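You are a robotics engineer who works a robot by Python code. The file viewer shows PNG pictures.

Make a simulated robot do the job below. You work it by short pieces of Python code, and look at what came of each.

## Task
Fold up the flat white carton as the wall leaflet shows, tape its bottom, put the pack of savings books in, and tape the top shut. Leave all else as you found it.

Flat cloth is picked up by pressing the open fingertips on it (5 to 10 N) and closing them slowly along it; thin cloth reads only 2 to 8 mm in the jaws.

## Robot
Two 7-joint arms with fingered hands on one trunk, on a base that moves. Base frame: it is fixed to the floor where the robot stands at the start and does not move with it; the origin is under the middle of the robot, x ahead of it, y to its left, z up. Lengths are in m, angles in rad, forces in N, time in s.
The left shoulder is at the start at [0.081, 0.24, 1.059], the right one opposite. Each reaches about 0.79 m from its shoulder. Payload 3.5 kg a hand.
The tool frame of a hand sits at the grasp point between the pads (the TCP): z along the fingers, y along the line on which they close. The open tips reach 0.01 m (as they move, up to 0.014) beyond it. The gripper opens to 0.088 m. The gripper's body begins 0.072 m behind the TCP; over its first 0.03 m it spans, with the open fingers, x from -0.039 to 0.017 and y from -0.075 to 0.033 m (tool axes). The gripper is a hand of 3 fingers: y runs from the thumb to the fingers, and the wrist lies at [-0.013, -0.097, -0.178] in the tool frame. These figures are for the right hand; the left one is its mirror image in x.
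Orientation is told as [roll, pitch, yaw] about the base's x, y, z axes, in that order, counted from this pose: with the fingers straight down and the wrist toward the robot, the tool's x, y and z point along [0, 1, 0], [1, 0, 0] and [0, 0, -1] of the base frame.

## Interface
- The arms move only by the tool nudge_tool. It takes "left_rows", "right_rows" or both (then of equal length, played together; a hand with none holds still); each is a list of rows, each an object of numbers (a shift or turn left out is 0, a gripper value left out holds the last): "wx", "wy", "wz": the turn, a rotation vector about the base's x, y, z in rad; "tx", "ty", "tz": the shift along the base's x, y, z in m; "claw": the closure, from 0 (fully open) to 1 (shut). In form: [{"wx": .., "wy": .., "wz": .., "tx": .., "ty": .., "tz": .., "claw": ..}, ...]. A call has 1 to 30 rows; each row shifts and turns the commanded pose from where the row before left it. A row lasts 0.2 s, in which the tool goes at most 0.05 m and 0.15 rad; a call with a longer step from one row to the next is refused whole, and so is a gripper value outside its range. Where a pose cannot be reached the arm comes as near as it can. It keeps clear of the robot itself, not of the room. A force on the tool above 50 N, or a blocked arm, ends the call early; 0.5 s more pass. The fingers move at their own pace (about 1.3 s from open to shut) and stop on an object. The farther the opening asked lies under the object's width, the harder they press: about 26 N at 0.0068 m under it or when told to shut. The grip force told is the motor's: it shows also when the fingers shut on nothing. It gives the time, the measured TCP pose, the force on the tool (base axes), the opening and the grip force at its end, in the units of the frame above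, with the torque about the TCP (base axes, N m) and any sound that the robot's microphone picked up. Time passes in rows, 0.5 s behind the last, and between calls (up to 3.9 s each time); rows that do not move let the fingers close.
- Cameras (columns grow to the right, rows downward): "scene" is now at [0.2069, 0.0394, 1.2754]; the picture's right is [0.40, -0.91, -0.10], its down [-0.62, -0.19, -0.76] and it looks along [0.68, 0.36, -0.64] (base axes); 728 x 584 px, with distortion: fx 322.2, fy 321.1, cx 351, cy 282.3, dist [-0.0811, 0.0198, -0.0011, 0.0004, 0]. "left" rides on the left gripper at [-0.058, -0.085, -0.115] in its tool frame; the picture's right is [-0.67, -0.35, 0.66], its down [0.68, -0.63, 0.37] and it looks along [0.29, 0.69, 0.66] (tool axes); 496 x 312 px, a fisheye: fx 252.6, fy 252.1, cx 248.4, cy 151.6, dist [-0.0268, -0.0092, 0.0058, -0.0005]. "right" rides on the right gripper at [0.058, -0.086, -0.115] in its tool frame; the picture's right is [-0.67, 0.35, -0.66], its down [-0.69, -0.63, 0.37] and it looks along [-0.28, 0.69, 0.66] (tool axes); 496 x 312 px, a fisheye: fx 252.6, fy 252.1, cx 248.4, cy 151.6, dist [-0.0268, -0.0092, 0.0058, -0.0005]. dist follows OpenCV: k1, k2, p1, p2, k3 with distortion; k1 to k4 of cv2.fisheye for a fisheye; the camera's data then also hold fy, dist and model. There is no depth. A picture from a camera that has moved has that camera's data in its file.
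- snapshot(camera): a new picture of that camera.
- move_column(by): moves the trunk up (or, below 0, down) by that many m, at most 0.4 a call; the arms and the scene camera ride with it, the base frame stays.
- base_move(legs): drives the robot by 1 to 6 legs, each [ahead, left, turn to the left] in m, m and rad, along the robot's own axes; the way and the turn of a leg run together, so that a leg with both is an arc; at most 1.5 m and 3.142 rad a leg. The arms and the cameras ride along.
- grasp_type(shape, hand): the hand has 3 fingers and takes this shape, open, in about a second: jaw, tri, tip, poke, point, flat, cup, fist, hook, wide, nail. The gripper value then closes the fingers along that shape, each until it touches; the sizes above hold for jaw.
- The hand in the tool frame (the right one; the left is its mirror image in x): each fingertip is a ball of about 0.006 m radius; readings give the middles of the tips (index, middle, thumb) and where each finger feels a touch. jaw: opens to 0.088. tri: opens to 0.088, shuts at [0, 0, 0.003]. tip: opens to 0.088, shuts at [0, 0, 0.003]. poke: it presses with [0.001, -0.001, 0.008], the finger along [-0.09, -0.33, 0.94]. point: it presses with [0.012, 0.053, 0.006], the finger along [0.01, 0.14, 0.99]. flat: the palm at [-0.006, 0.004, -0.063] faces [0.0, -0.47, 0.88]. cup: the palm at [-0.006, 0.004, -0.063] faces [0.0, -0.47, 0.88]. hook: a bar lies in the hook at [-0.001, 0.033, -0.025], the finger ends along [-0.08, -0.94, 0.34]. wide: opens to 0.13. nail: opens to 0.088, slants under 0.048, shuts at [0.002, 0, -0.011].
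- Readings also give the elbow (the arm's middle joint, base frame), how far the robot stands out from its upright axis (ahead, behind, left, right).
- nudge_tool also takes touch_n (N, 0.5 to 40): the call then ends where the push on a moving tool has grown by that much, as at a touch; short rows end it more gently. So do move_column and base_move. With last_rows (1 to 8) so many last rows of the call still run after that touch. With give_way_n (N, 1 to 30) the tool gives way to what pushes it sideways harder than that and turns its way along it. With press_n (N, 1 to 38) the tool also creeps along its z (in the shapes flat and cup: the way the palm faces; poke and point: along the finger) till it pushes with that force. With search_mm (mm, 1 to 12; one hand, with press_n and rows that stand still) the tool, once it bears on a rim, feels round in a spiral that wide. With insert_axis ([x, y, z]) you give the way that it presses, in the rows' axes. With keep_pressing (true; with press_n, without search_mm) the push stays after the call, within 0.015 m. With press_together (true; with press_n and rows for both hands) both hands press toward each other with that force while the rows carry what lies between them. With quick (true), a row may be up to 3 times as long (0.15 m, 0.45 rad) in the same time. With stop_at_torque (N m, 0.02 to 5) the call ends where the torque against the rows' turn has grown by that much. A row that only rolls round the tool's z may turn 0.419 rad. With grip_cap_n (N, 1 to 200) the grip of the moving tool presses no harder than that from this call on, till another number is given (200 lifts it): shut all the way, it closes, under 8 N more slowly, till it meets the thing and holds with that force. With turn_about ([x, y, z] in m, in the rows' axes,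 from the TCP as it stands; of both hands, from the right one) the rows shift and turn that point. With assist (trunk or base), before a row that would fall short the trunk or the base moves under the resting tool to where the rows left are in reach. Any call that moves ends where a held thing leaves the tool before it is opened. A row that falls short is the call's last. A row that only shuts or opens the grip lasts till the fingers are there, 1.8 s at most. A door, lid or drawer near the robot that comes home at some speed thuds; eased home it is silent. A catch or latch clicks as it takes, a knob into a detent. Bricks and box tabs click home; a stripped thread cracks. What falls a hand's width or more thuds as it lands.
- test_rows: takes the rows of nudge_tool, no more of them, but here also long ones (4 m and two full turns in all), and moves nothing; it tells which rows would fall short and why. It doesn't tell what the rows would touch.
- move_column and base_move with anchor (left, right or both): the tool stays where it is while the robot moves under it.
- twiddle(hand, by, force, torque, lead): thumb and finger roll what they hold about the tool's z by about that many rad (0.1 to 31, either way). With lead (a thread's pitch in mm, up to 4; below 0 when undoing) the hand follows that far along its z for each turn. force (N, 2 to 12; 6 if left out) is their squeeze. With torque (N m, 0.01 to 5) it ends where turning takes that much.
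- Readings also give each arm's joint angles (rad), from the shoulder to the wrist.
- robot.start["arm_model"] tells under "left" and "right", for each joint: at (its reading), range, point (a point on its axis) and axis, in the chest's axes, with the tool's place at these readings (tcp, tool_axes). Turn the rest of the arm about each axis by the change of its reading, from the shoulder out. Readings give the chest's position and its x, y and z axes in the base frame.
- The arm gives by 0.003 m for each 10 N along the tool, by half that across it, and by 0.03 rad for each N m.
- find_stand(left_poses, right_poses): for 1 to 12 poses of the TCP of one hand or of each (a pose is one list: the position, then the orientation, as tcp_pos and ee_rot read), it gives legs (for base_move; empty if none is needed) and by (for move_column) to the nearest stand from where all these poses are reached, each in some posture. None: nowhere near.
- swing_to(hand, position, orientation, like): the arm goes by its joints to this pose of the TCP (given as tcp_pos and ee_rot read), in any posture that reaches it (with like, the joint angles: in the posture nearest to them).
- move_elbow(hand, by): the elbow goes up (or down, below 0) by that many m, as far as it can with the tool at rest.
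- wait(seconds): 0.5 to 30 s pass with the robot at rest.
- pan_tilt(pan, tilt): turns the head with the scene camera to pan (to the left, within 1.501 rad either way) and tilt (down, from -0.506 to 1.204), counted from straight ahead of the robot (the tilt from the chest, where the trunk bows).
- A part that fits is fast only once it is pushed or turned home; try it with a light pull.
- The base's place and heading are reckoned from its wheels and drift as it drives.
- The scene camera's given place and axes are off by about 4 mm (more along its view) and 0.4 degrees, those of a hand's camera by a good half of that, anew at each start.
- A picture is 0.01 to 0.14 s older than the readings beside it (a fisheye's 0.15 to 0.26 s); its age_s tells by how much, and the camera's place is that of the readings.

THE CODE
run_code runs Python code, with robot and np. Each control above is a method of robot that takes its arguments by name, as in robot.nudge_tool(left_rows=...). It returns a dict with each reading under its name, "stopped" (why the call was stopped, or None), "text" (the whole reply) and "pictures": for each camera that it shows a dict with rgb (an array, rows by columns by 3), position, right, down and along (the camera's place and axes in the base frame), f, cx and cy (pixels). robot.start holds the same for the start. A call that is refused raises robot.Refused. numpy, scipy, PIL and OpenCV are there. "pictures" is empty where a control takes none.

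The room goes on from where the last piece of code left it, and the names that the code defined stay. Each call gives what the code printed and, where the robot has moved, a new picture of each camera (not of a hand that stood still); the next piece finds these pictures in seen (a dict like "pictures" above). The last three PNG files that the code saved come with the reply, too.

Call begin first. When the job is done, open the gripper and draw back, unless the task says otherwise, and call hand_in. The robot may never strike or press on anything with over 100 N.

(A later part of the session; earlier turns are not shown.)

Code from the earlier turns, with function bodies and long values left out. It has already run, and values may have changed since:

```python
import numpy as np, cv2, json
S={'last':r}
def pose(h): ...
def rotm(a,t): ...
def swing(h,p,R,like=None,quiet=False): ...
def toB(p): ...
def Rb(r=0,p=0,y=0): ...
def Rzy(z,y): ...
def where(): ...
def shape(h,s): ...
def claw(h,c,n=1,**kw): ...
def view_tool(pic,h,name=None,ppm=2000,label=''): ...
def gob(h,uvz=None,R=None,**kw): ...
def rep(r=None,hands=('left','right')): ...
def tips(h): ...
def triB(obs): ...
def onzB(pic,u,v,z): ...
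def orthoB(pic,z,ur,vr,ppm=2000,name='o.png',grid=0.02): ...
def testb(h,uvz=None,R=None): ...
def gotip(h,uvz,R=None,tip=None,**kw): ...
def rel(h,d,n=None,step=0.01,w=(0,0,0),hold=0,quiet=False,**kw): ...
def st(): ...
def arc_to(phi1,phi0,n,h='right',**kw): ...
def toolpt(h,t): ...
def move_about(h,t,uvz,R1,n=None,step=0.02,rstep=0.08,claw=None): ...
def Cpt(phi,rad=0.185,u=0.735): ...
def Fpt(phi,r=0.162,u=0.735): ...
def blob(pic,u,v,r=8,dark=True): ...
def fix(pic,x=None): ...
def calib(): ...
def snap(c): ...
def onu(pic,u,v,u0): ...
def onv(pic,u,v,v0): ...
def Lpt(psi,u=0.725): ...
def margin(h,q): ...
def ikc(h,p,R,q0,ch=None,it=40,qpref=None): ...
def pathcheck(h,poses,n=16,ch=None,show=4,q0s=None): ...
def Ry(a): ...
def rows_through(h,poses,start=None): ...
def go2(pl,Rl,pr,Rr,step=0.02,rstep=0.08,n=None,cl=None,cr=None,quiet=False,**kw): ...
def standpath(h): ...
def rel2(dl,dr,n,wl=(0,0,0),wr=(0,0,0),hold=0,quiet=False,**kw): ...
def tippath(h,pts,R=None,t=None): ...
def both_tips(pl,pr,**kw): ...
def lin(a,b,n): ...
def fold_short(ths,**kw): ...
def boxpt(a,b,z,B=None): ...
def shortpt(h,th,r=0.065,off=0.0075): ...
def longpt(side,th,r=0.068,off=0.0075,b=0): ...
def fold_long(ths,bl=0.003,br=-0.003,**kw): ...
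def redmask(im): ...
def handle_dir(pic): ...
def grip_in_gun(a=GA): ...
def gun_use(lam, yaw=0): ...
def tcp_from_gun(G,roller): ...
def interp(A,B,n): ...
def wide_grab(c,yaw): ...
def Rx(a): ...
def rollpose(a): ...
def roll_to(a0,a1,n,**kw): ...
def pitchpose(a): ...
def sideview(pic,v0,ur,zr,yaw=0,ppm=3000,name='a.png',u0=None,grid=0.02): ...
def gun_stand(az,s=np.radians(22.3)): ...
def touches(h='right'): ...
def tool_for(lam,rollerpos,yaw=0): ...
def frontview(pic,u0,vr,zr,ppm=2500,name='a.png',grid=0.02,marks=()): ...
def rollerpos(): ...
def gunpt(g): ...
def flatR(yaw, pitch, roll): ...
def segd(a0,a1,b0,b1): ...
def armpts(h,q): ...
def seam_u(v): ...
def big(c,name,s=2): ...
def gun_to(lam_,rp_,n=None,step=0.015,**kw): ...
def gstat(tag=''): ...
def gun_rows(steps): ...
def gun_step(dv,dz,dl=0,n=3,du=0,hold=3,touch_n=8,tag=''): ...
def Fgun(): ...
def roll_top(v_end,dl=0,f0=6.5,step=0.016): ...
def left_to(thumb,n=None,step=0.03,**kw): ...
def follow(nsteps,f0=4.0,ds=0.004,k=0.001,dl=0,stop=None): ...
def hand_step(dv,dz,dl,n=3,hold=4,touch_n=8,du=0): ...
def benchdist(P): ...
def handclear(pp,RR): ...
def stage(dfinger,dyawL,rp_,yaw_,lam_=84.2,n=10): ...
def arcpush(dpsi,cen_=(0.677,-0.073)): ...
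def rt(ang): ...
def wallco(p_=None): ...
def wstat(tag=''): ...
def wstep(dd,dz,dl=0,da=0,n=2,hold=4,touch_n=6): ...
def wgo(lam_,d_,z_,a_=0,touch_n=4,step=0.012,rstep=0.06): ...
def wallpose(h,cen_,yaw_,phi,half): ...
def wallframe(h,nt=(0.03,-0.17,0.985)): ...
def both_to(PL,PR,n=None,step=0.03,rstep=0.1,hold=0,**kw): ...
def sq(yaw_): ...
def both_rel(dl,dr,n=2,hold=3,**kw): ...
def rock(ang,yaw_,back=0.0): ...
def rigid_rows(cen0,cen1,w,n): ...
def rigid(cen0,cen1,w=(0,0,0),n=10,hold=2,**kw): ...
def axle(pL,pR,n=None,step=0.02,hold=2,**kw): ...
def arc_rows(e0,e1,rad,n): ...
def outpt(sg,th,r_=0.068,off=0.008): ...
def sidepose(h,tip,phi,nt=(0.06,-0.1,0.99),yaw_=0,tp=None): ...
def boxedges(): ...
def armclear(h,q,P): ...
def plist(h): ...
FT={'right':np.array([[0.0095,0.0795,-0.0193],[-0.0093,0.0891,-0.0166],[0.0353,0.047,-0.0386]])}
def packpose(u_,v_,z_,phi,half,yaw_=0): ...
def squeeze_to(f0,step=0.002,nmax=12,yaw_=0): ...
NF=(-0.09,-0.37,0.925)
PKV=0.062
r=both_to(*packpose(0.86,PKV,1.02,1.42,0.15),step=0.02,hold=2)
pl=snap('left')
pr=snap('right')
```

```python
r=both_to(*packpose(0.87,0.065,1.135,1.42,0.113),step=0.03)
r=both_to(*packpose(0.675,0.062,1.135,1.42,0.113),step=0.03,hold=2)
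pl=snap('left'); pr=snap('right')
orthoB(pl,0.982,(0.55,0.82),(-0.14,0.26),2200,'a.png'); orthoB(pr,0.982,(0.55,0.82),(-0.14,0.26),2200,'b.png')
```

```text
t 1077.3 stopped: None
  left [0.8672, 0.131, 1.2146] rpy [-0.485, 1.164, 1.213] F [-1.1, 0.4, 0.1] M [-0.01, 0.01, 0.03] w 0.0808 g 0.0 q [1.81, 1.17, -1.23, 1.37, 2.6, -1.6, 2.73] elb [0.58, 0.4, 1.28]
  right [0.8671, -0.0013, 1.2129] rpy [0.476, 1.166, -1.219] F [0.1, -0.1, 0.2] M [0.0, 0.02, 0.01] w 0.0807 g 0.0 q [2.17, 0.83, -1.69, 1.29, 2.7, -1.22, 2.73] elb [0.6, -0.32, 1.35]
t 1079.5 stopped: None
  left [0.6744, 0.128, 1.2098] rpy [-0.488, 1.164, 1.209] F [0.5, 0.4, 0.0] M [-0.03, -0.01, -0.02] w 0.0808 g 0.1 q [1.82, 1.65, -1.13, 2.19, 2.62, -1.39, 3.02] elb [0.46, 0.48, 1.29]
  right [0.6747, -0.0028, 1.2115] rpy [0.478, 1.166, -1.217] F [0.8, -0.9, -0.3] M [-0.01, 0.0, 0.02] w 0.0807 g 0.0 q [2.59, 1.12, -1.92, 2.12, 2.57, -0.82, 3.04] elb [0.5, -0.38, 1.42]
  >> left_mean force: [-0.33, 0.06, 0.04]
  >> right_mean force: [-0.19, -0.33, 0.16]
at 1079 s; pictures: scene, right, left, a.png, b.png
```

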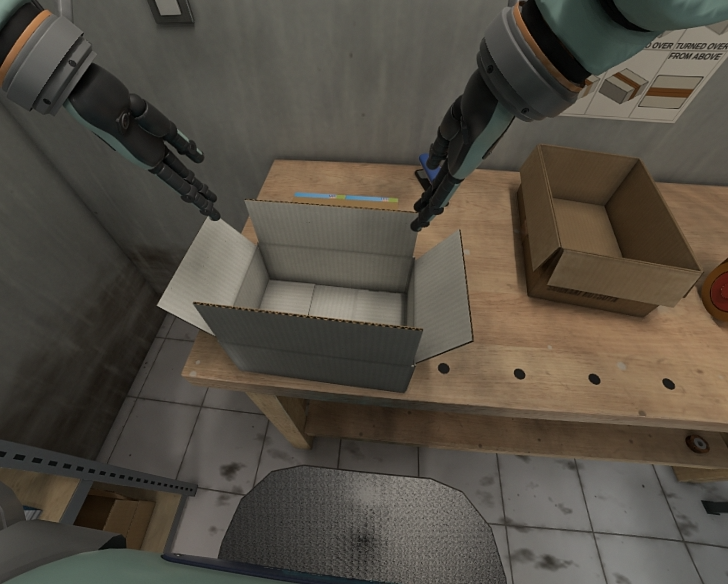

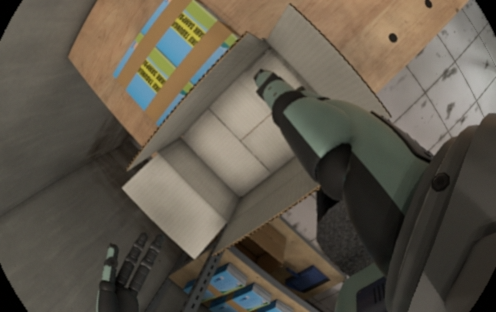

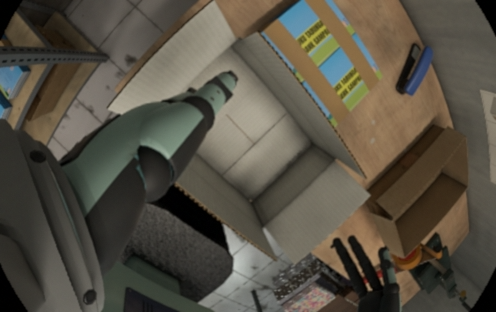

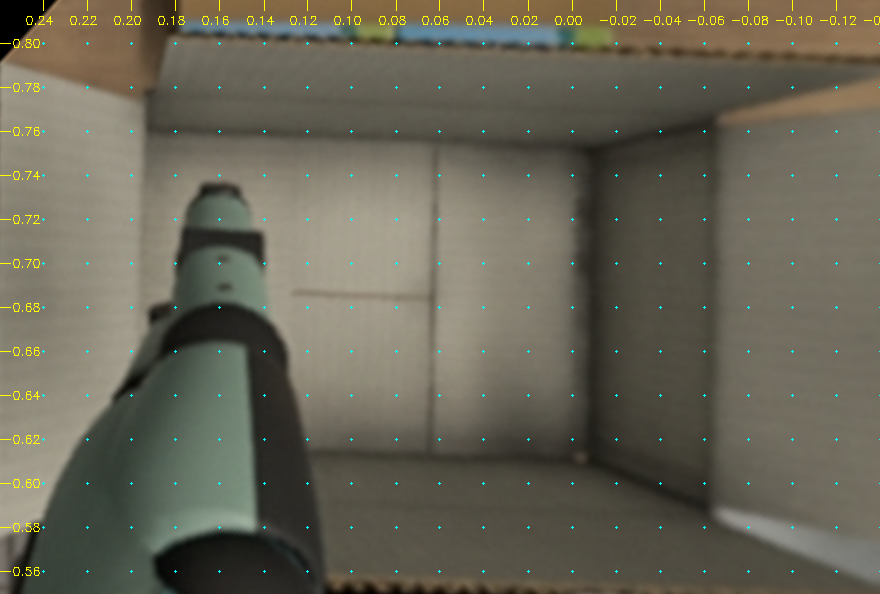

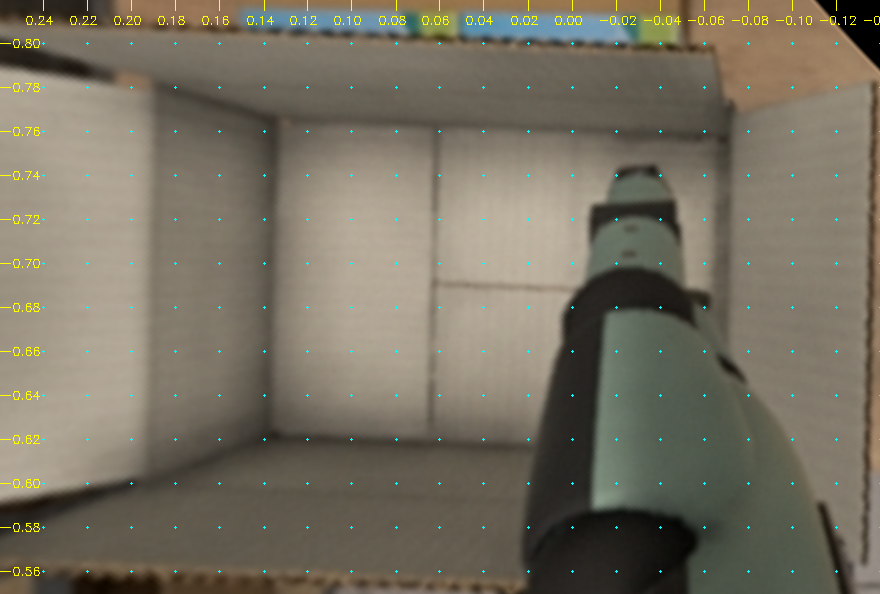

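```python
PL,PR=packpose(0.677,0.063,0.935,1.42,0.113,-0.03)
rl=rows_through('left',interp(pose('left'),PL,12)[-12:]); rr=rows_through('right',interp(pose('right'),PR,12)[-12:])
print(robot.test_rows(left_rows=rl,right_rows=rr)['text'])
for h,k in (('left',0),('right',1)):
    ps=[packpose(0.88,0.065,0.924,1.36,0.113)[k],packpose(0.88,0.065,1.135,1.36,0.113)[k],packpose(0.677,0.063,1.135,1.36,0.113,-0.03)[k],packpose(0.677,0.063,0.935,1.36,0.113,-0.03)[k]]
    pathcheck(h,ps,n=14,show=4)
```

```text
every row is in reach
left fingertips at the last pose, as now bent (base frame): [[0.673, 0.26, 0.949], [0.657, 0.252, 0.937], [0.688, 0.268, 0.99]]
right fingertips at the last pose, as now bent (base frame): [[0.692, 0.031, 0.949], [0.676, 0.032, 0.936], [0.709, 0.024, 0.991]]
left 4 / 4 m 0.14 [0.99, 0.85, -0.54, 1.52, -2.18, 1.61, -1.4] -> [0.57, 1.21, -0.34, 2.37, -2.09, 1.48, -0.93] elb [0.57 0.4  1.07] [0.46 0.49 1.08]
left 4 / 4 m 0.11 [1.72, 1.14, -1.77, 1.54, -1.1, 0.79, -1.34] -> [1.77, 1.6, -1.82, 2.4, -1.67, 0.65, -0.67] elb [0.58 0.4  1.24] [0.47 0.48 1.27]
left 4 / 4 m 0.11 [1.58, 1.14, -1.56, 1.54, 2.32, -0.89, 2.33] -> [1.63, 1.61, -1.65, 2.4, 1.81, -0.71, 2.83] elb [0.58 0.41 1.22] [0.47 0.49 1.26]
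left 4 / 4 m 0.05 [0.97, 0.82, -0.49, 1.52, 1.9, -1.65, 2.72] -> [1.37, 1.6, -1.35, 2.4, 1.82, -0.81, 2.86] elb [0.57 0.39 1.06] [0.47 0.49 1.23]
right 4 / 4 m 0.16 [1.46, 0.73, -1.21, 1.46, -1.88, 1.1, -0.85] -> [1.51, 0.97, -1.34, 2.35, -2.33, 1.15, 0.01] elb [ 0.64 -0.36  1.15] [ 0.61 -0.41  1.19]
right 4 / 4 m 0.16 [1.67, 0.77, -1.55, 1.46, -1.56, 0.84, -0.81] -> [1.8, 0.99, -1.64, 2.35, -2.28, 0.88, 0.23] elb [ 0.64 -0.35  1.21] [ 0.61 -0.4   1.26]
right 3 / 4 m 0.10 [2.15, 0.58, -2.33, 1.45, -0.18, 0.41, -1.49] -> [2.86, 1.02, -2.23, 2.16, -0.73, 0.6, -0.64] elb [ 0.63 -0.27  1.32] [ 0.46 -0.35  1.46]
right 3 / 4 m 0.04 [1.57, 0.76, -1.39, 1.46, 1.94, -0.97, 2.83] -> [2.77, 1.07, -2.11, 2.16, 2.58, -0.66, 2.96] elb [ 0.64 -0.35  1.18] [ 0.47 -0.37  1.45]
at 1079 s; pictures: scene
```

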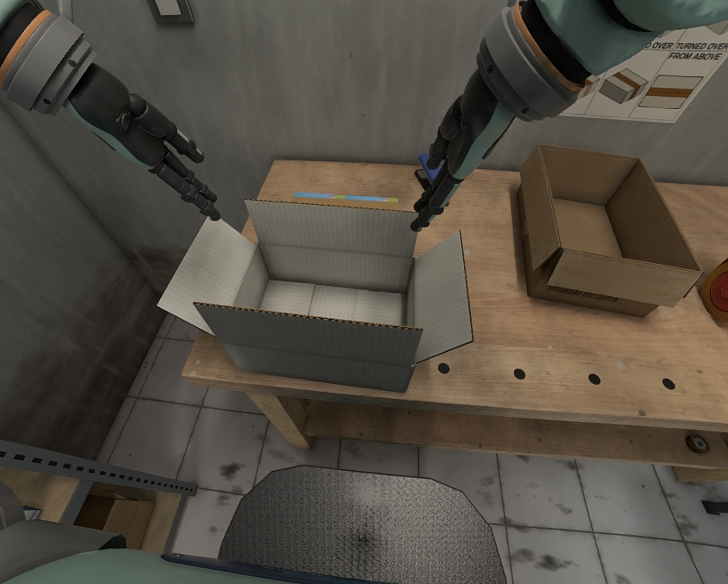

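```python
r=both_to(*packpose(0.677,0.063,1.02,1.38,0.113,-0.03),step=0.025)
r=both_to(*packpose(0.677,0.063,0.935,1.38,0.113,-0.03),step=0.01,touch_n=2.5,hold=2); sq(0); print(np.round(tips('left'),4).tolist(),np.round(tips('right'),4).tolist())
```

```text
t 1081.7 stopped: None
  left [0.6752, 0.1271, 1.0985] rpy [-0.583, 1.152, 1.097] F [0.4, -0.5, -0.2] M [0.02, -0.01, 0.02] w 0.0808 g 0.0 q [1.54, 1.66, -1.21, 2.37, 2.22, -1.03, 2.87] elb [0.45, 0.49, 1.26]
  right [0.6713, -0.0003, 1.0988] rpy [0.591, 1.147, -1.144] F [-0.5, 0.1, 0.6] M [-0.02, -0.01, -0.03] w 0.0807 g 0.2 q [2.73, 0.81, -2.39, 2.31, 2.16, -0.1, 3.03] elb [0.5, -0.3, 1.45]
t 1085.3 stopped: stopped in row 8 (right hand): the force on the tool changed by as much as was asked; the commanded pose now lies on the row's line, as far along as the tool got
  left [0.6777, 0.1281, 1.0299] rpy [-0.57, 1.15, 1.096] F [0.2, -1.1, 1.8] M [-0.0, -0.01, -0.02] w 0.0001 g 0.1 q [1.43, 1.61, -1.34, 2.39, 1.95, -0.87, 2.84] elb [0.47, 0.49, 1.24]
  right [0.6717, -0.0028, 1.0304] rpy [0.592, 1.144, -1.145] F [1.3, 2.3, 1.5] M [-0.02, -0.04, 0.07] w 0.0807 g 0.0 q [2.66, 0.56, -2.53, 2.33, 2.37, 0.27, 2.63] elb [0.53, -0.23, 1.44]
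  >> left_touch: [[-0.0106, 0.0734, -0.0373], -, -]
  >> right_touch: [-, [-0.009, 0.0675, -0.0477], -]
  >> stopped in row 8 (right hand): the force on the tool changed by as much as was asked; the commanded pose now lies on the row's line, as far along as the tool got
squeeze (along, up) [(np.float64(-1.1), np.float64(1.8)), (np.float64(2.3), np.float64(1.5))] ['left_touch: [[-0.0106, 0.0734, -0.0373], -, -]'] ['right_touch: [-, [-0.009, 0.0675, -0.0477], -]']
[[0.6999, 0.1763, 0.9664], [0.6831, 0.1718, 0.9535], [0.7148, 0.1828, 1.0068]] [[0.6905, -0.0518, 0.9666], [0.6757, -0.0491, 0.954], [0.7047, -0.0617, 1.0097]]
at 1085 s; pictures: scene, right, left
```

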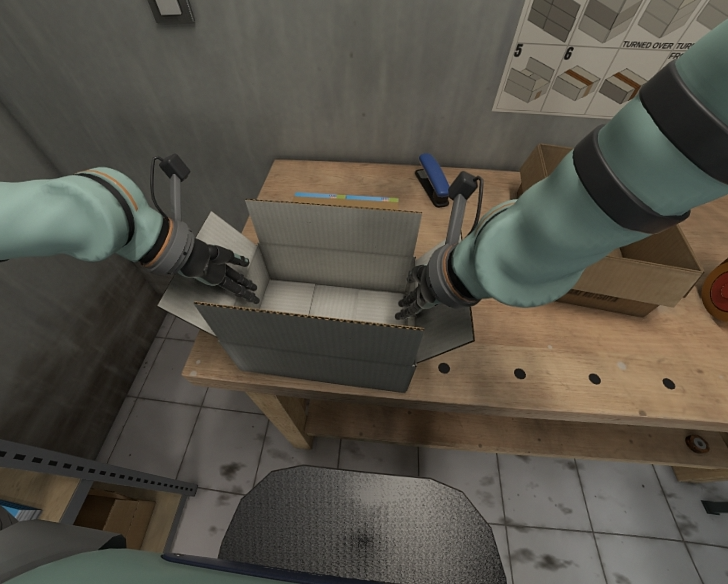

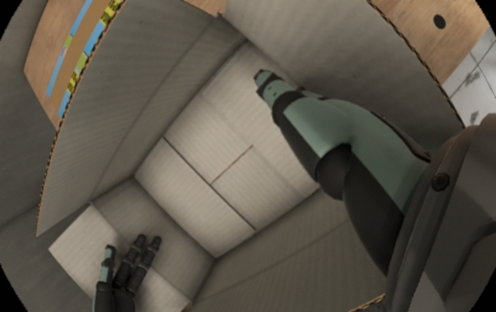

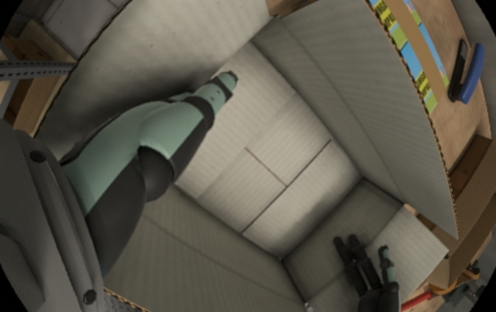

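```python
r=both_rel([0,0,0.04],[0,0,0.04],n=4,hold=0)
NF=(-0.17,-0.60,0.78)
r=both_to(*packpose(0.677,0.062,1.0,1.38,0.112,-0.03),step=0.02,rstep=0.05)
if r: r=both_to(*packpose(0.677,0.062,0.930,1.38,0.112,-0.03),step=0.01,touch_n=2.5,hold=2)
sq(0); print(np.round(tips('left'),4).tolist(),np.round(tips('right'),4).tolist())
```

```text
left hand would fall short: row 5, 6 (row 5: joint 3, 7 at its end (1 is at the shoulder); short by 0.004 m and 0.052 rad; another posture of the arm reaches the last pose; with assist the robot looks for a place from which the rows are in reach)
left fingertips at the last pose, as now bent (base frame): [[0.671, 0.255, 1.014], [0.657, 0.249, 1.0], [0.682, 0.255, 1.058]]
right fingertips at the last pose, as now bent (base frame): [[0.689, 0.031, 1.014], [0.675, 0.031, 0.999], [0.701, 0.032, 1.058]]
squeeze (along, up) [(np.float64(0.4), np.float64(0.0)), (np.float64(-0.5), np.float64(0.2))] [] []
[[0.6991, 0.1794, 1.0058], [0.6821, 0.1743, 0.9942], [0.7137, 0.1852, 1.0475]] [[0.6909, -0.0515, 1.0069], [0.676, -0.0496, 0.9931], [0.7052, -0.0614, 1.0499]]
at 1087 s; pictures: scene, right, left
```

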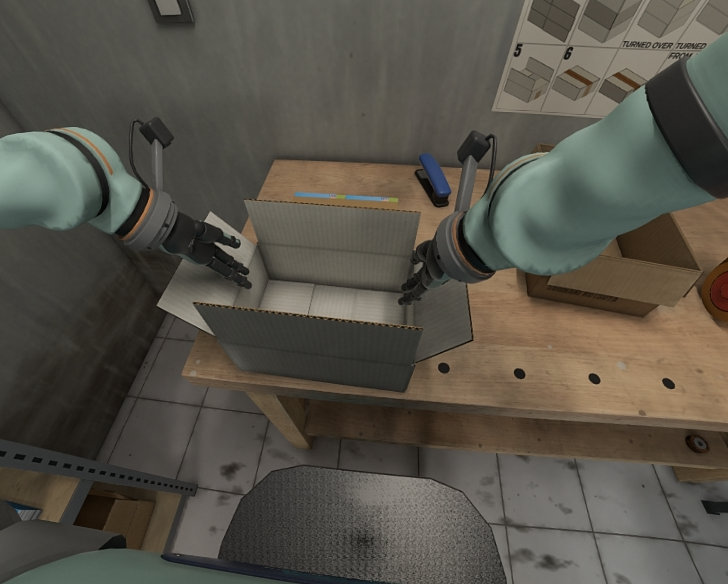

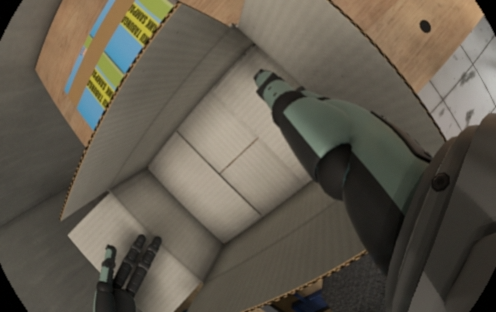

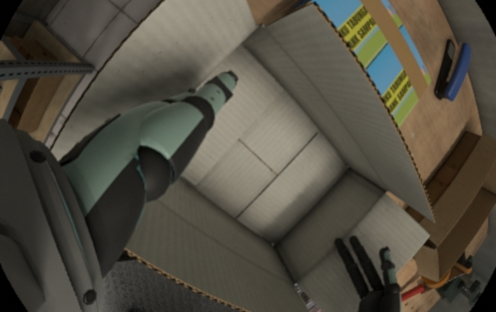

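```python
NF=(-0.09,-0.37,0.925)
r=both_to(*packpose(0.70,0.062,1.12,1.38,0.113,-0.03),step=0.03)
r=both_to(*packpose(0.82,0.04,1.22,1.30,0.19,0),step=0.03)
NF=(-0.15,-0.55,0.82)
PL,PR=packpose(0.82,0.04,1.22,1.36,0.19,0)
r=swing('left',*PL,like=[1.5,1.1,-0.8,1.5,-1.6,1.5,-0.6],quiet=True); rep(r,('left',))
r=swing('right',*PR,like=[1.6,0.9,-1.0,1.5,-1.5,1.3,-0.4],quiet=True); rep(r,('right',))
```

```text
t 1088.8 stopped: None
  left [0.6984, 0.1267, 1.1977] rpy [-0.584, 1.149, 1.095] F [0.5, -0.1, 0.5] M [0.0, 0.03, 0.01] w 0.0805 g 0.2 q [1.78, 1.61, -1.16, 2.15, 2.54, -1.33, 2.92] elb [0.46, 0.48, 1.29]
  right [0.6938, -0.0052, 1.1969] rpy [0.586, 1.144, -1.149] F [-0.1, -1.2, -0.6] M [0.01, -0.01, -0.01] w 0.0807 g 0.1 q [2.73, 1.04, -2.15, 2.12, 2.61, -0.63, 2.87] elb [0.49, -0.37, 1.44]
t 1091.1 stopped: None
  left [0.8101, 0.1806, 1.297] rpy [-0.733, 1.102, 0.98] F [0.7, 0.3, -0.5] M [0.01, 0.03, 0.0] w 0.0805 g 0.2 q [1.93, 1.39, -1.15, 1.49, 2.71, -1.74, 2.79] elb [0.52, 0.43, 1.3]
  right [0.8085, -0.1025, 1.2968] rpy [0.726, 1.112, -0.998] F [-0.4, -0.2, -0.6] M [-0.0, -0.01, -0.01] w 0.0807 g 0.1 q [2.49, 1.18, -1.92, 1.56, 2.84, -1.25, 2.63] elb [0.51, -0.41, 1.39]
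t 1095.2 stopped: None
  left [0.8177, 0.1685, 1.2859] rpy [-0.55, 0.957, 1.268] F [-0.2, 0.1, 0.1] M [-0.01, 0.02, -0.02] w 0.0805 g 0.0 q [2.07, 1.32, -1.3, 1.52, -1.66, 1.8, -1.28] elb [0.53, 0.42, 1.32]
t 1099.7 stopped: None
  right [0.8174, -0.089, 1.2864] rpy [0.557, 0.954, -1.259] F [-0.2, -0.1, -0.5] M [-0.0, -0.01, 0.01] w 0.0807 g 0.1 q [2.1, 1.06, -1.23, 1.51, -1.74, 1.77, -1.01] elb [0.57, -0.39, 1.33]
at 1100 s; pictures: scene, right, left
```

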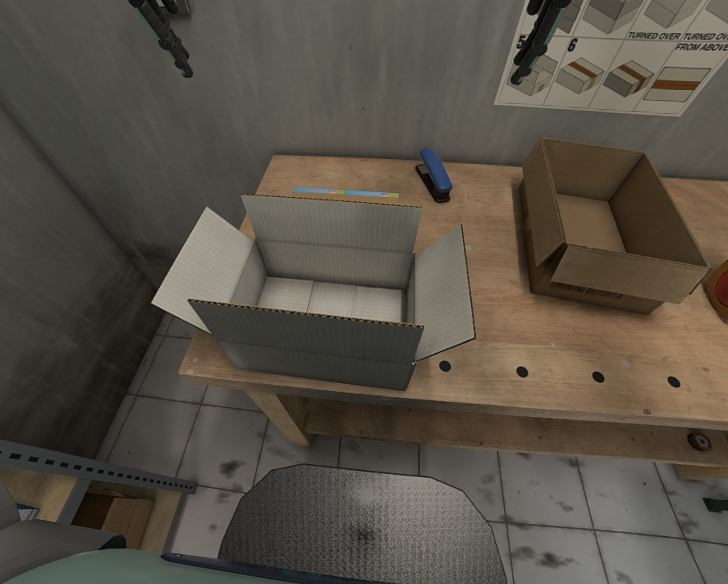

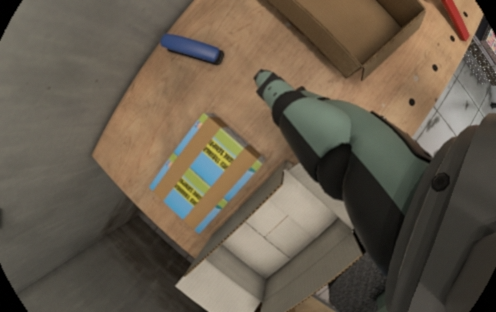

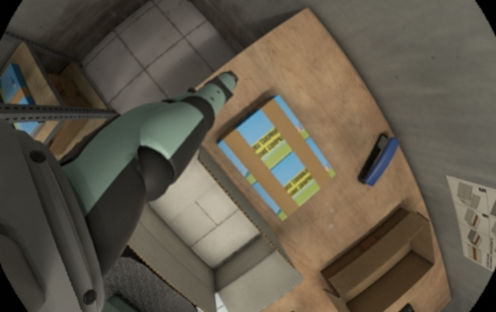

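```python
NF=(-0.17,-0.60,0.78)
r=both_to(*packpose(0.677,0.062,1.135,1.42,0.112,-0.03),step=0.03)
if r: r=both_to(*packpose(0.677,0.062,1.0,1.42,0.112,-0.03),step=0.025)
if r: r=both_to(*packpose(0.677,0.062,0.930,1.42,0.112,-0.03),step=0.01,touch_n=2.5,hold=2)
sq(0); print(np.round(tips('left'),4).tolist(),np.round(tips('right'),4).tolist())
```

```text
t 1101.6 stopped: None
  left [0.6829, 0.111, 1.1986] rpy [-0.468, 0.912, 1.336] F [0.1, 1.0, -0.4] M [0.01, 0.01, 0.01] w 0.0805 g 0.2 q [2.0, 1.48, -1.19, 2.22, -1.63, 1.62, -0.69] elb [0.49, 0.45, 1.31]
  right [0.679, 0.0155, 1.2007] rpy [0.46, 0.912, -1.409] F [0.4, 0.2, 0.3] M [0.01, -0.01, -0.04] w 0.0807 g 0.0 q [2.08, 0.88, -1.14, 2.03, -1.86, 1.72, -0.24] elb [0.6, -0.35, 1.33]
t 1104.0 stopped: None
  left [0.6828, 0.1082, 1.0644] rpy [-0.461, 0.907, 1.347] F [-0.1, 0.3, 0.0] M [0.01, -0.0, -0.01] w 0.0805 g 0.0 q [1.72, 1.45, -1.33, 2.44, -1.93, 1.31, -0.41] elb [0.51, 0.46, 1.27]
  right [0.6789, 0.0148, 1.063] rpy [0.456, 0.912, -1.408] F [1.2, -1.1, 0.4] M [0.03, 0.03, 0.01] w 0.0807 g 0.1 q [1.84, 0.82, -1.31, 2.23, -2.16, 1.53, 0.01] elb [0.63, -0.35, 1.26]
t 1107.3 stopped: None
  left [0.6795, 0.109, 0.996] rpy [-0.46, 0.915, 1.341] F [0.2, -0.5, 0.2] M [-0.01, -0.03, 0.0] w 0.0805 g 0.1 q [1.55, 1.4, -1.42, 2.47, -2.17, 1.21, -0.29] elb [0.53, 0.46, 1.23]
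  right [0.6769, 0.0165, 0.9939] rpy [0.456, 0.912, -1.408] F [0.8, -0.3, -0.3] M [-0.02, 0.01, 0.02] w 0.0807 g 0.0 q [1.72, 0.75, -1.44, 2.25, -2.36, 1.47, 0.12] elb [0.64, -0.34, 1.22]
  >> left_mean force: [0.61, 0.18, -0.03]
  >> right_mean force: [0.16, 0.01, -0.11]
squeeze (along, up) [(np.float64(0.1), np.float64(-0.0)), (np.float64(-0.0), np.float64(-0.1))] [] []
[[0.6948, 0.1757, 0.9456], [0.679, 0.17, 0.9323], [0.7082, 0.1724, 0.9881]] [[0.6874, -0.0485, 0.944], [0.6728, -0.0479, 0.9298], [0.7008, -0.0497, 0.9884]]
at 1107 s; pictures: scene, right, left
```

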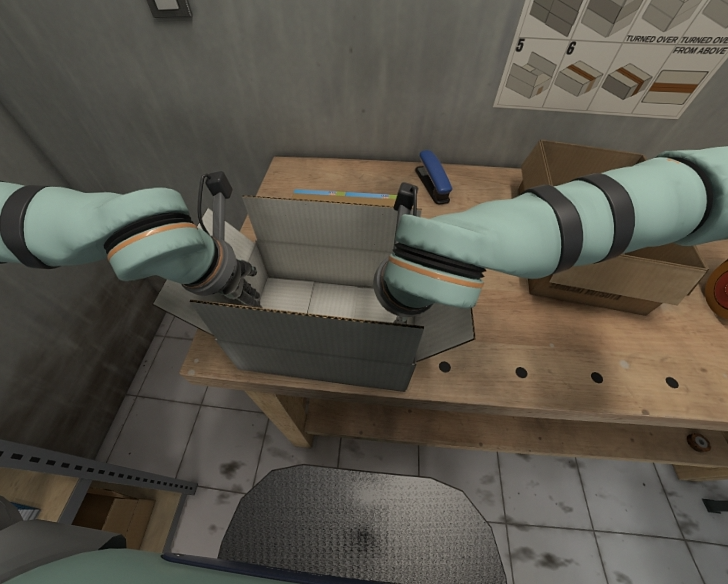

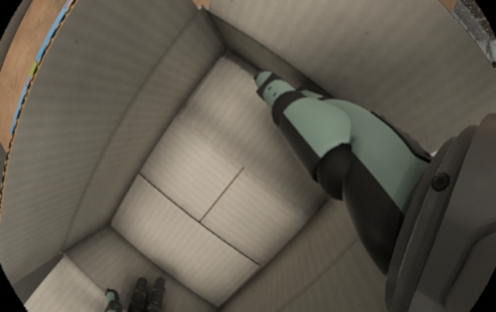

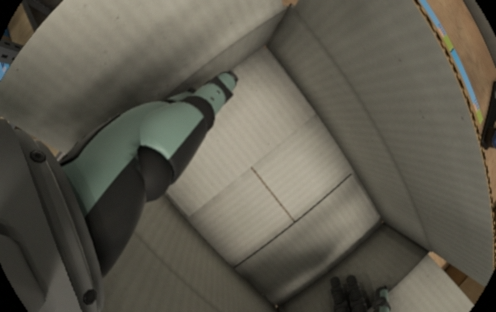

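```python
pl=snap('left'); pr=snap('right')
orthoB(pl,0.886,(0.57,0.80),(-0.09,0.21),2800,'a.png'); orthoB(pr,0.886,(0.57,0.80),(-0.09,0.21),2800,'b.png')
r=both_to(*packpose(0.677,0.062,1.135,1.42,0.112,-0.03),step=0.025)
NF=(-0.15,-0.54,0.825)
r=both_to(*packpose(0.879,0.065,1.135,1.42,0.125,-0.01),step=0.03)
r=both_to(*packpose(0.879,0.065,0.99,1.42,0.125,-0.01),step=0.03)
```

```text
t 1109.6 stopped: None
  left [0.6802, 0.1079, 1.1964] rpy [-0.46, 0.912, 1.343] F [-0.7, 0.3, 0.2] M [0.05, -0.02, 0.04] w 0.0805 g 0.1 q [1.97, 1.47, -1.17, 2.23, -1.64, 1.62, -0.68] elb [0.5, 0.45, 1.31]
  right [0.6804, 0.0143, 1.2005] rpy [0.466, 0.91, -1.402] F [0.0, -0.5, 0.3] M [0.01, 0.02, -0.01] w 0.0807 g 0.0 q [2.08, 0.89, -1.15, 2.03, -1.86, 1.71, -0.25] elb [0.6, -0.35, 1.34]
t 1111.6 stopped: None
  left [0.8842, 0.1298, 1.2019] rpy [-0.458, 0.973, 1.332] F [-0.4, -0.2, 0.3] M [-0.01, 0.0, 0.0] w 0.0805 g 0.0 q [1.93, 1.12, -1.34, 1.37, -1.66, 1.63, -1.25] elb [0.58, 0.38, 1.29]
  right [0.8785, 0.0015, 1.204] rpy [0.456, 0.977, -1.344] F [-0.5, -0.2, -1.0] M [-0.02, -0.01, -0.01] w 0.0807 g 0.0 q [1.99, 0.73, -1.27, 1.24, -1.79, 1.62, -0.95] elb [0.63, -0.31, 1.3]
t 1113.8 stopped: None
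  left [0.8797, 0.1299, 1.0582] rpy [-0.445, 0.985, 1.342] F [-0.2, 0.3, -0.2] M [0.01, -0.0, 0.05] w 0.0805 g 0.1 q [1.65, 1.14, -1.36, 1.59, -1.7, 1.28, -1.04] elb [0.58, 0.41, 1.23]
  right [0.8825, 0.0007, 1.0558] rpy [0.451, 0.987, -1.354] F [0.4, 0.2, 0.0] M [0.01, 0.03, 0.03] w 0.0807 g 0.0 q [1.72, 0.73, -1.31, 1.44, -1.92, 1.34, -0.73] elb [0.65, -0.33, 1.22]
at 1114 s; pictures: scene, right, left, a.png, b.png
```

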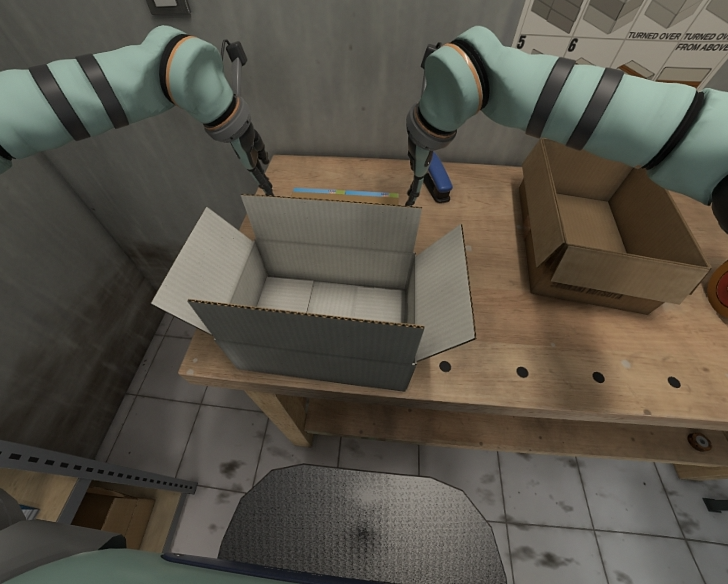

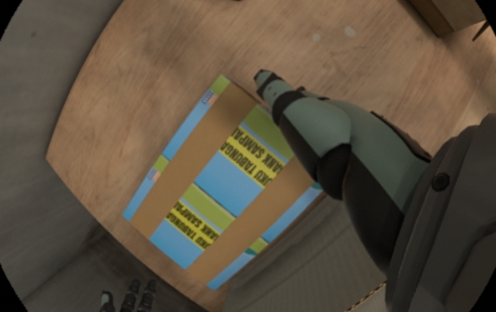

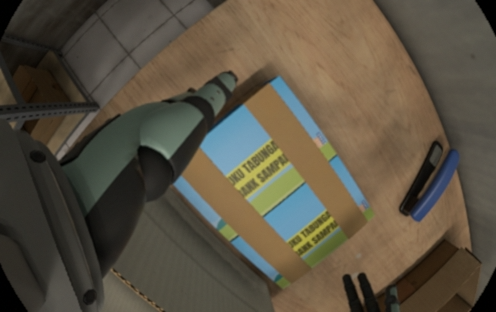

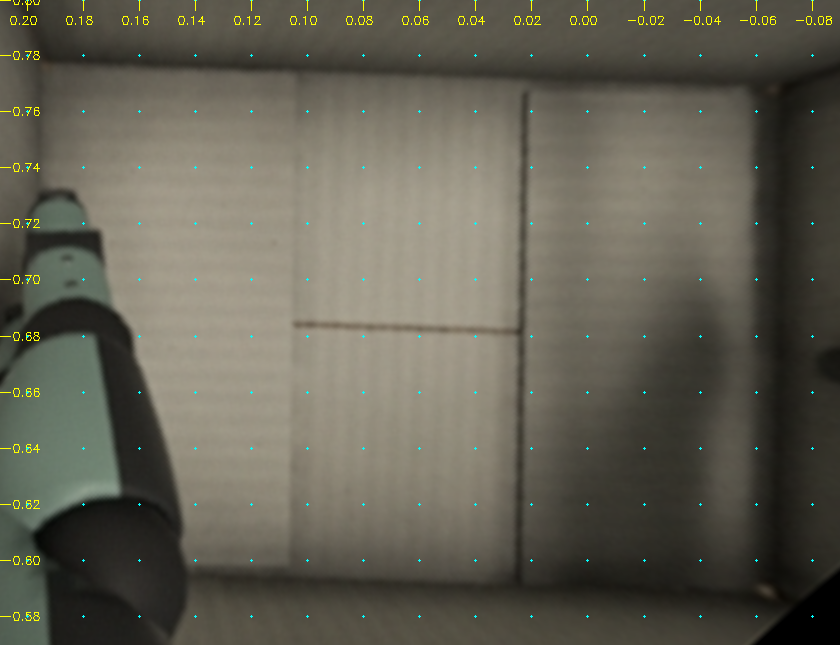

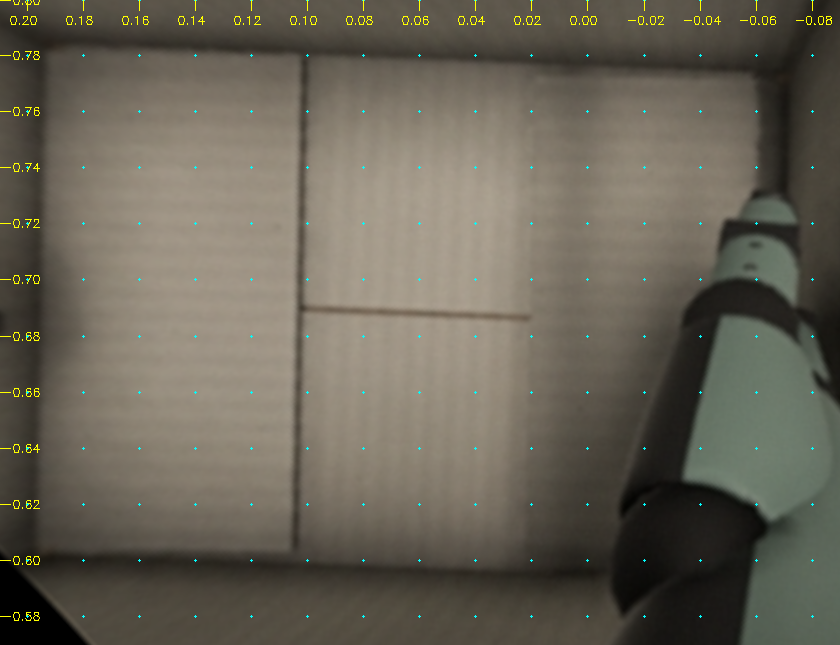

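```python
r=both_to(*packpose(0.8805,0.065,0.920,1.42,0.123,-0.01),step=0.015,touch_n=4,hold=1)
r=both_rel([0,-0.014,0],[0,0.014,0],n=4,hold=2); squeeze_to(17,0.003)
r=both_rel([0,0,0.014],[0,0,0.014],n=4,hold=4); sq(0); rep(r); print(np.round(tips('left'),4).tolist(),np.round(tips('right'),4).tolist())
```

```text
t 1117.7 stopped: None
  left [0.8836, 0.1273, 0.9891] rpy [-0.454, 0.985, 1.33] F [-0.6, -0.5, -1.1] M [-0.03, -0.01, -0.08] w 0.0805 g 0.0 q [1.53, 1.1, -1.38, 1.58, -1.74, 1.14, -1.0] elb [0.59, 0.4, 1.2]
  right [0.8819, 0.0, 0.9891] rpy [0.457, 0.979, -1.348] F [-0.3, 0.2, 0.2] M [-0.0, -0.01, -0.01] w 0.0807 g 0.0 q [1.61, 0.69, -1.35, 1.46, -1.99, 1.23, -0.66] elb [0.65, -0.33, 1.18]
squeeze (along, up) [(np.float64(16.7), np.float64(-1.5)), (np.float64(-17.3), np.float64(-2.1))] ['left_touch: [[-0.0091, 0.0805, -0.019], [0.009, 0.0893, -0.0157], -]'] ['right_touch: [[0.0088, 0.0804, -0.0193], [-0.0096, 0.0893, -0.0168], -]']
[[0.8987, 0.1751, 0.9361], [0.8817, 0.1743, 0.9223], [0.9129, 0.1726, 0.9782]] [[0.897, -0.0491, 0.9336], [0.881, -0.0485, 0.9189], [0.9109, -0.0477, 0.9778]]
squeeze (along, up) [(np.float64(21.1), np.float64(-5.0)), (np.float64(-21.1), np.float64(-5.0))] ['left_touch: [[-0.0089, 0.0784, -0.018], [0.0084, 0.0877, -0.0152], -]'] ['right_touch: [[0.0088, 0.0799, -0.0187], [-0.0091, 0.0883, -0.0139], -]']
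t 1125.9 stopped: None
  left [0.8852, 0.1097, 1.0013] rpy [-0.434, 0.951, 1.354] F [0.7, 20.8, -5.4] M [1.0, -0.01, 0.06] w 0.0 g 0.1 q [1.59, 1.06, -1.4, 1.59, -1.79, 1.19, -0.94] elb [0.6, 0.39, 1.21]
  right [0.8826, 0.0158, 0.9999] rpy [0.437, 0.946, -1.375] F [-0.4, -21.5, -5.6] M [-0.97, 0.07, -0.09] w 0.0 g 0.2 q [1.67, 0.64, -1.37, 1.42, -2.0, 1.28, -0.65] elb [0.65, -0.32, 1.19]
  >> left_mean force: [-1.89, 20.99, -5.05]
  >> left_touch: [[-0.0089, 0.0784, -0.018], [0.0084, 0.0877, -0.0152], -]
  >> right_mean force: [2.02, -21.0, -4.99]
  >> right_touch: [[0.0088, 0.0799, -0.0187], [-0.0091, 0.0883, -0.0139], -]
[[0.8995, 0.1742, 0.9499], [0.883, 0.1743, 0.9354], [0.9141, 0.1726, 0.9907]] [[0.8958, -0.0485, 0.947], [0.8805, -0.0472, 0.9335], [0.9095, -0.049, 0.9919]]
at 1126 s; pictures: scene, right, left
```

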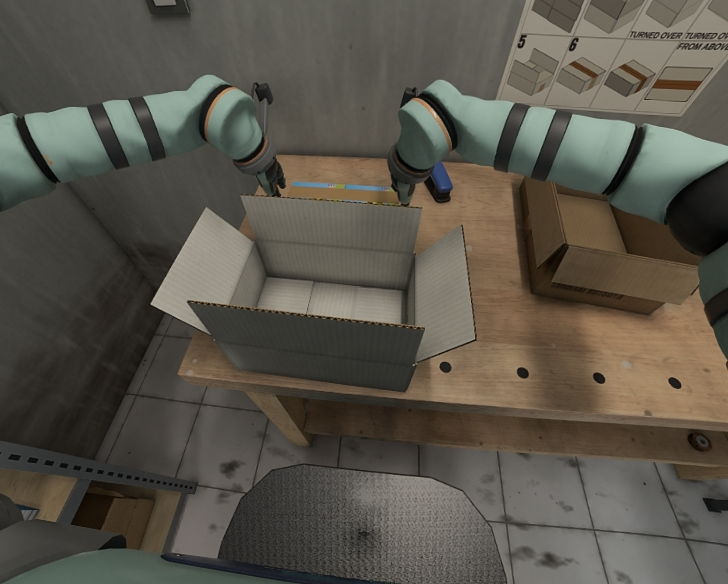

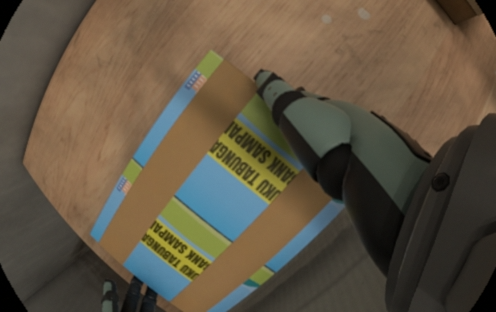

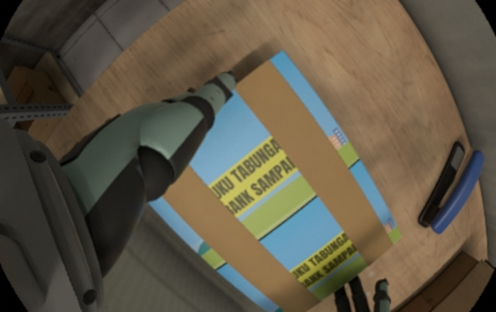

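```python
r=both_rel([0,0,0.20],[0,0,0.20],n=12,hold=0); sq(0)
c_a=np.array([0.888,0.0635,1.13]); c_b=np.array([0.686,0.0625,1.13])
r=rigid(c_a,c_b,(0,0,-0.025),n=14,hold=2); sq(0)
pl=snap('left'); pr=snap('right'); zt=tips('left')[1][2]+0.027
print(np.round(tips('left'),4).tolist(),np.round(tips('right'),4).tolist(),zt)
orthoB(pl,zt,(0.57,0.80),(-0.09,0.21),2800,'a.png'); orthoB(pr,zt,(0.57,0.80),(-0.09,0.21),2800,'b.png')
```

```text
squeeze (along, up) [(np.float64(22.4), np.float64(-6.1)), (np.float64(-23.0), np.float64(-4.4))] ['left_touch: [[-0.0088, 0.0792, -0.0177], [0.0084, 0.0879, -0.0151], -]'] ['right_touch: [[0.0089, 0.0789, -0.0174], [-0.0094, 0.0875, -0.0139], -]']
t 1132.4 stopped: None
  left [0.6844, 0.1099, 1.2] rpy [-0.425, 0.942, 1.337] F [0.8, 26.7, -5.3] M [1.32, -0.05, 0.02] w 0.0 g 0.1 q [1.98, 1.48, -1.18, 2.19, -1.58, 1.61, -0.74] elb [0.49, 0.45, 1.31]
  right [0.6793, 0.0152, 1.198] rpy [0.429, 0.939, -1.408] F [-0.8, -25.9, -5.6] M [-1.27, 0.08, -0.06] w 0.0806 g 0.0 q [2.05, 0.9, -1.13, 2.04, -1.84, 1.69, -0.26] elb [0.6, -0.35, 1.33]
  >> left_mean force: [-2.71, 25.62, -5.16]
  >> left_touch: [[-0.0089, 0.079, -0.018], [0.0091, 0.0879, -0.0147], -]
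  >> right_mean force: [1.94, -25.8, -5.52]
  >> right_touch: [[0.01, 0.0787, -0.0182], [-0.0092, 0.0875, -0.0144], -]
squeeze (along, up) [(np.float64(25.8), np.float64(-5.2)), (np.float64(-25.8), np.float64(-5.5))] ['left_touch: [[-0.0089, 0.079, -0.018], [0.0091, 0.0879, -0.0147], -]'] ['right_touch: [[0.01, 0.0787, -0.0182], [-0.0092, 0.0875, -0.0144], -]']
[[0.7001, 0.1745, 1.1492], [0.6832, 0.1742, 1.1338], [0.7148, 0.1721, 1.19]] [[0.6904, -0.0498, 1.1476], [0.6741, -0.0484, 1.1335], [0.7044, -0.0504, 1.1904]] 1.1607605074797045
at 1132 s; pictures: scene, right, left, a.png, b.png
```

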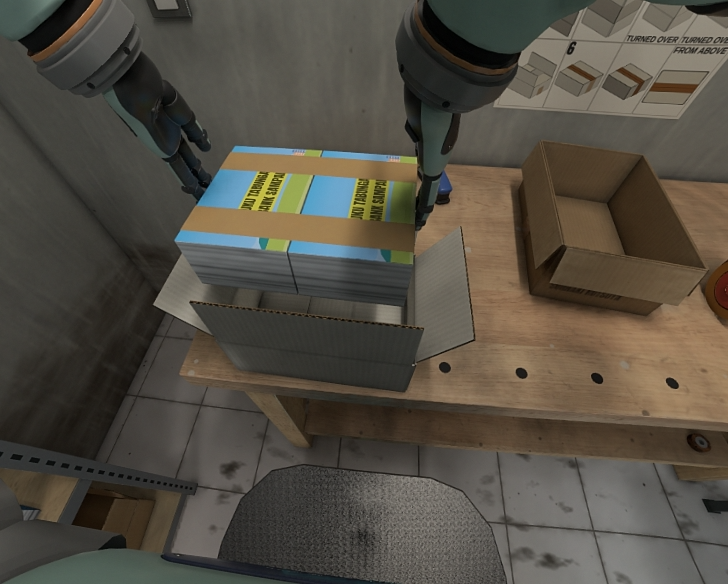

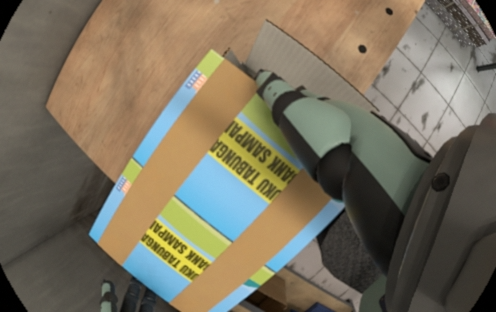

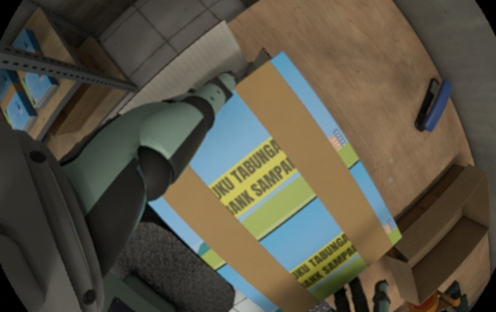

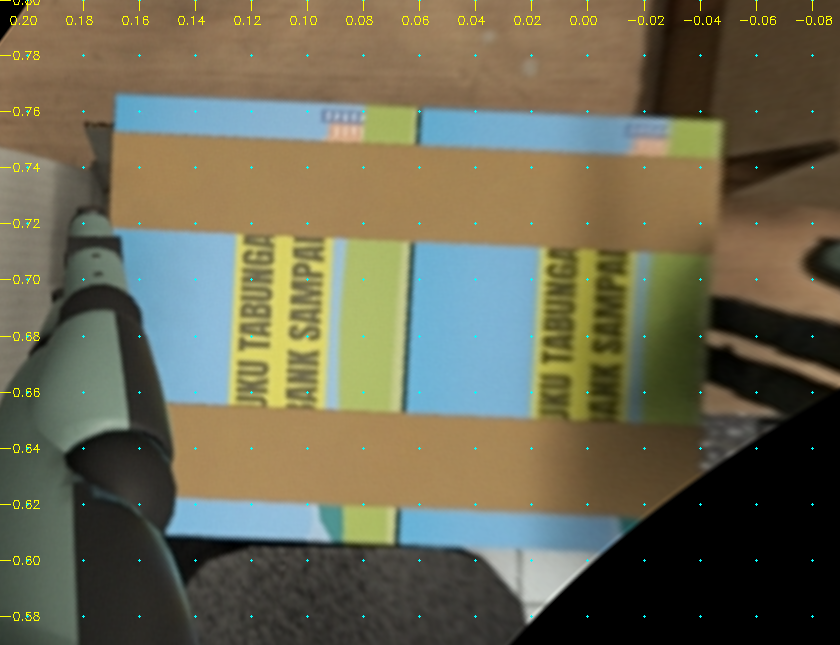

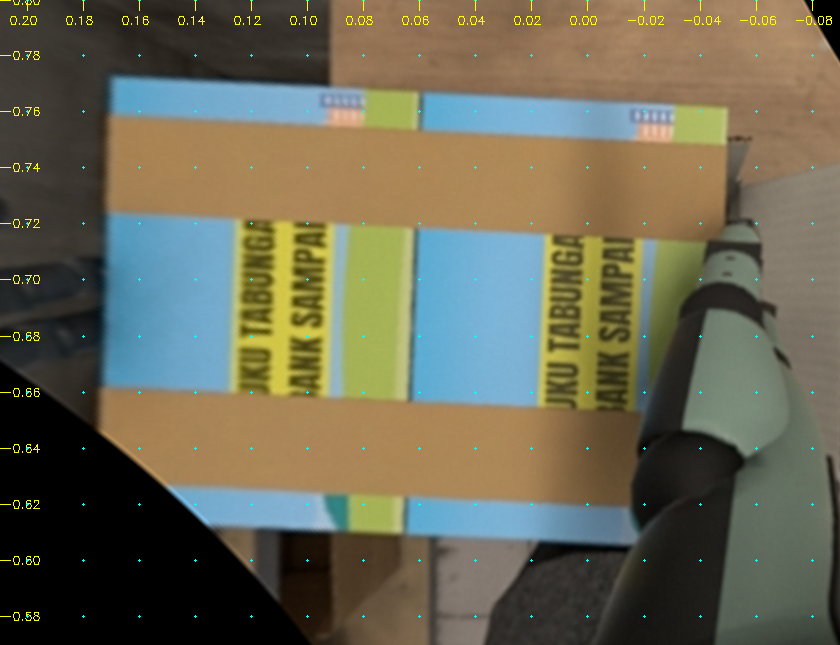

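```python
r=both_rel([0,0.0015,-0.06],[0,-0.0015,-0.06],n=8,hold=2,touch_n=7); sq(0); print(r['stopped'])
if not r['stopped']:
    r=both_rel([0,0,-0.125],[0,0,-0.125],n=14,hold=2,touch_n=7); sq(0); print(r['stopped'])
print(np.round(tips('left'),4).tolist(),np.round(tips('right'),4).tolist())
```

```text
squeeze (along, up) [(np.float64(24.5), np.float64(-4.7)), (np.float64(-24.6), np.float64(-5.7))] ['left_touch: [[-0.0083, 0.0779, -0.0163], [0.009, 0.0877, -0.0142], -]'] ['right_touch: [[0.0091, 0.0776, -0.0166], [-0.0104, 0.0871, -0.0136], -]']
None
squeeze (along, up) [(np.float64(19.7), np.float64(-5.2)), (np.float64(-20.1), np.float64(-4.9))] ['left_touch: [-, [0.0091, 0.0894, -0.0147], -]'] ['right_touch: [[0.0098, 0.0782, -0.0166], [-0.0084, 0.0872, -0.0133], -]']
None
[[0.6995, 0.1744, 0.9668], [0.6835, 0.1731, 0.9529], [0.7145, 0.1704, 1.008]] [[0.6887, -0.0523, 0.9645], [0.6741, -0.0499, 0.9504], [0.7022, -0.0534, 1.0085]]
at 1142 s; pictures: scene, right, left
```

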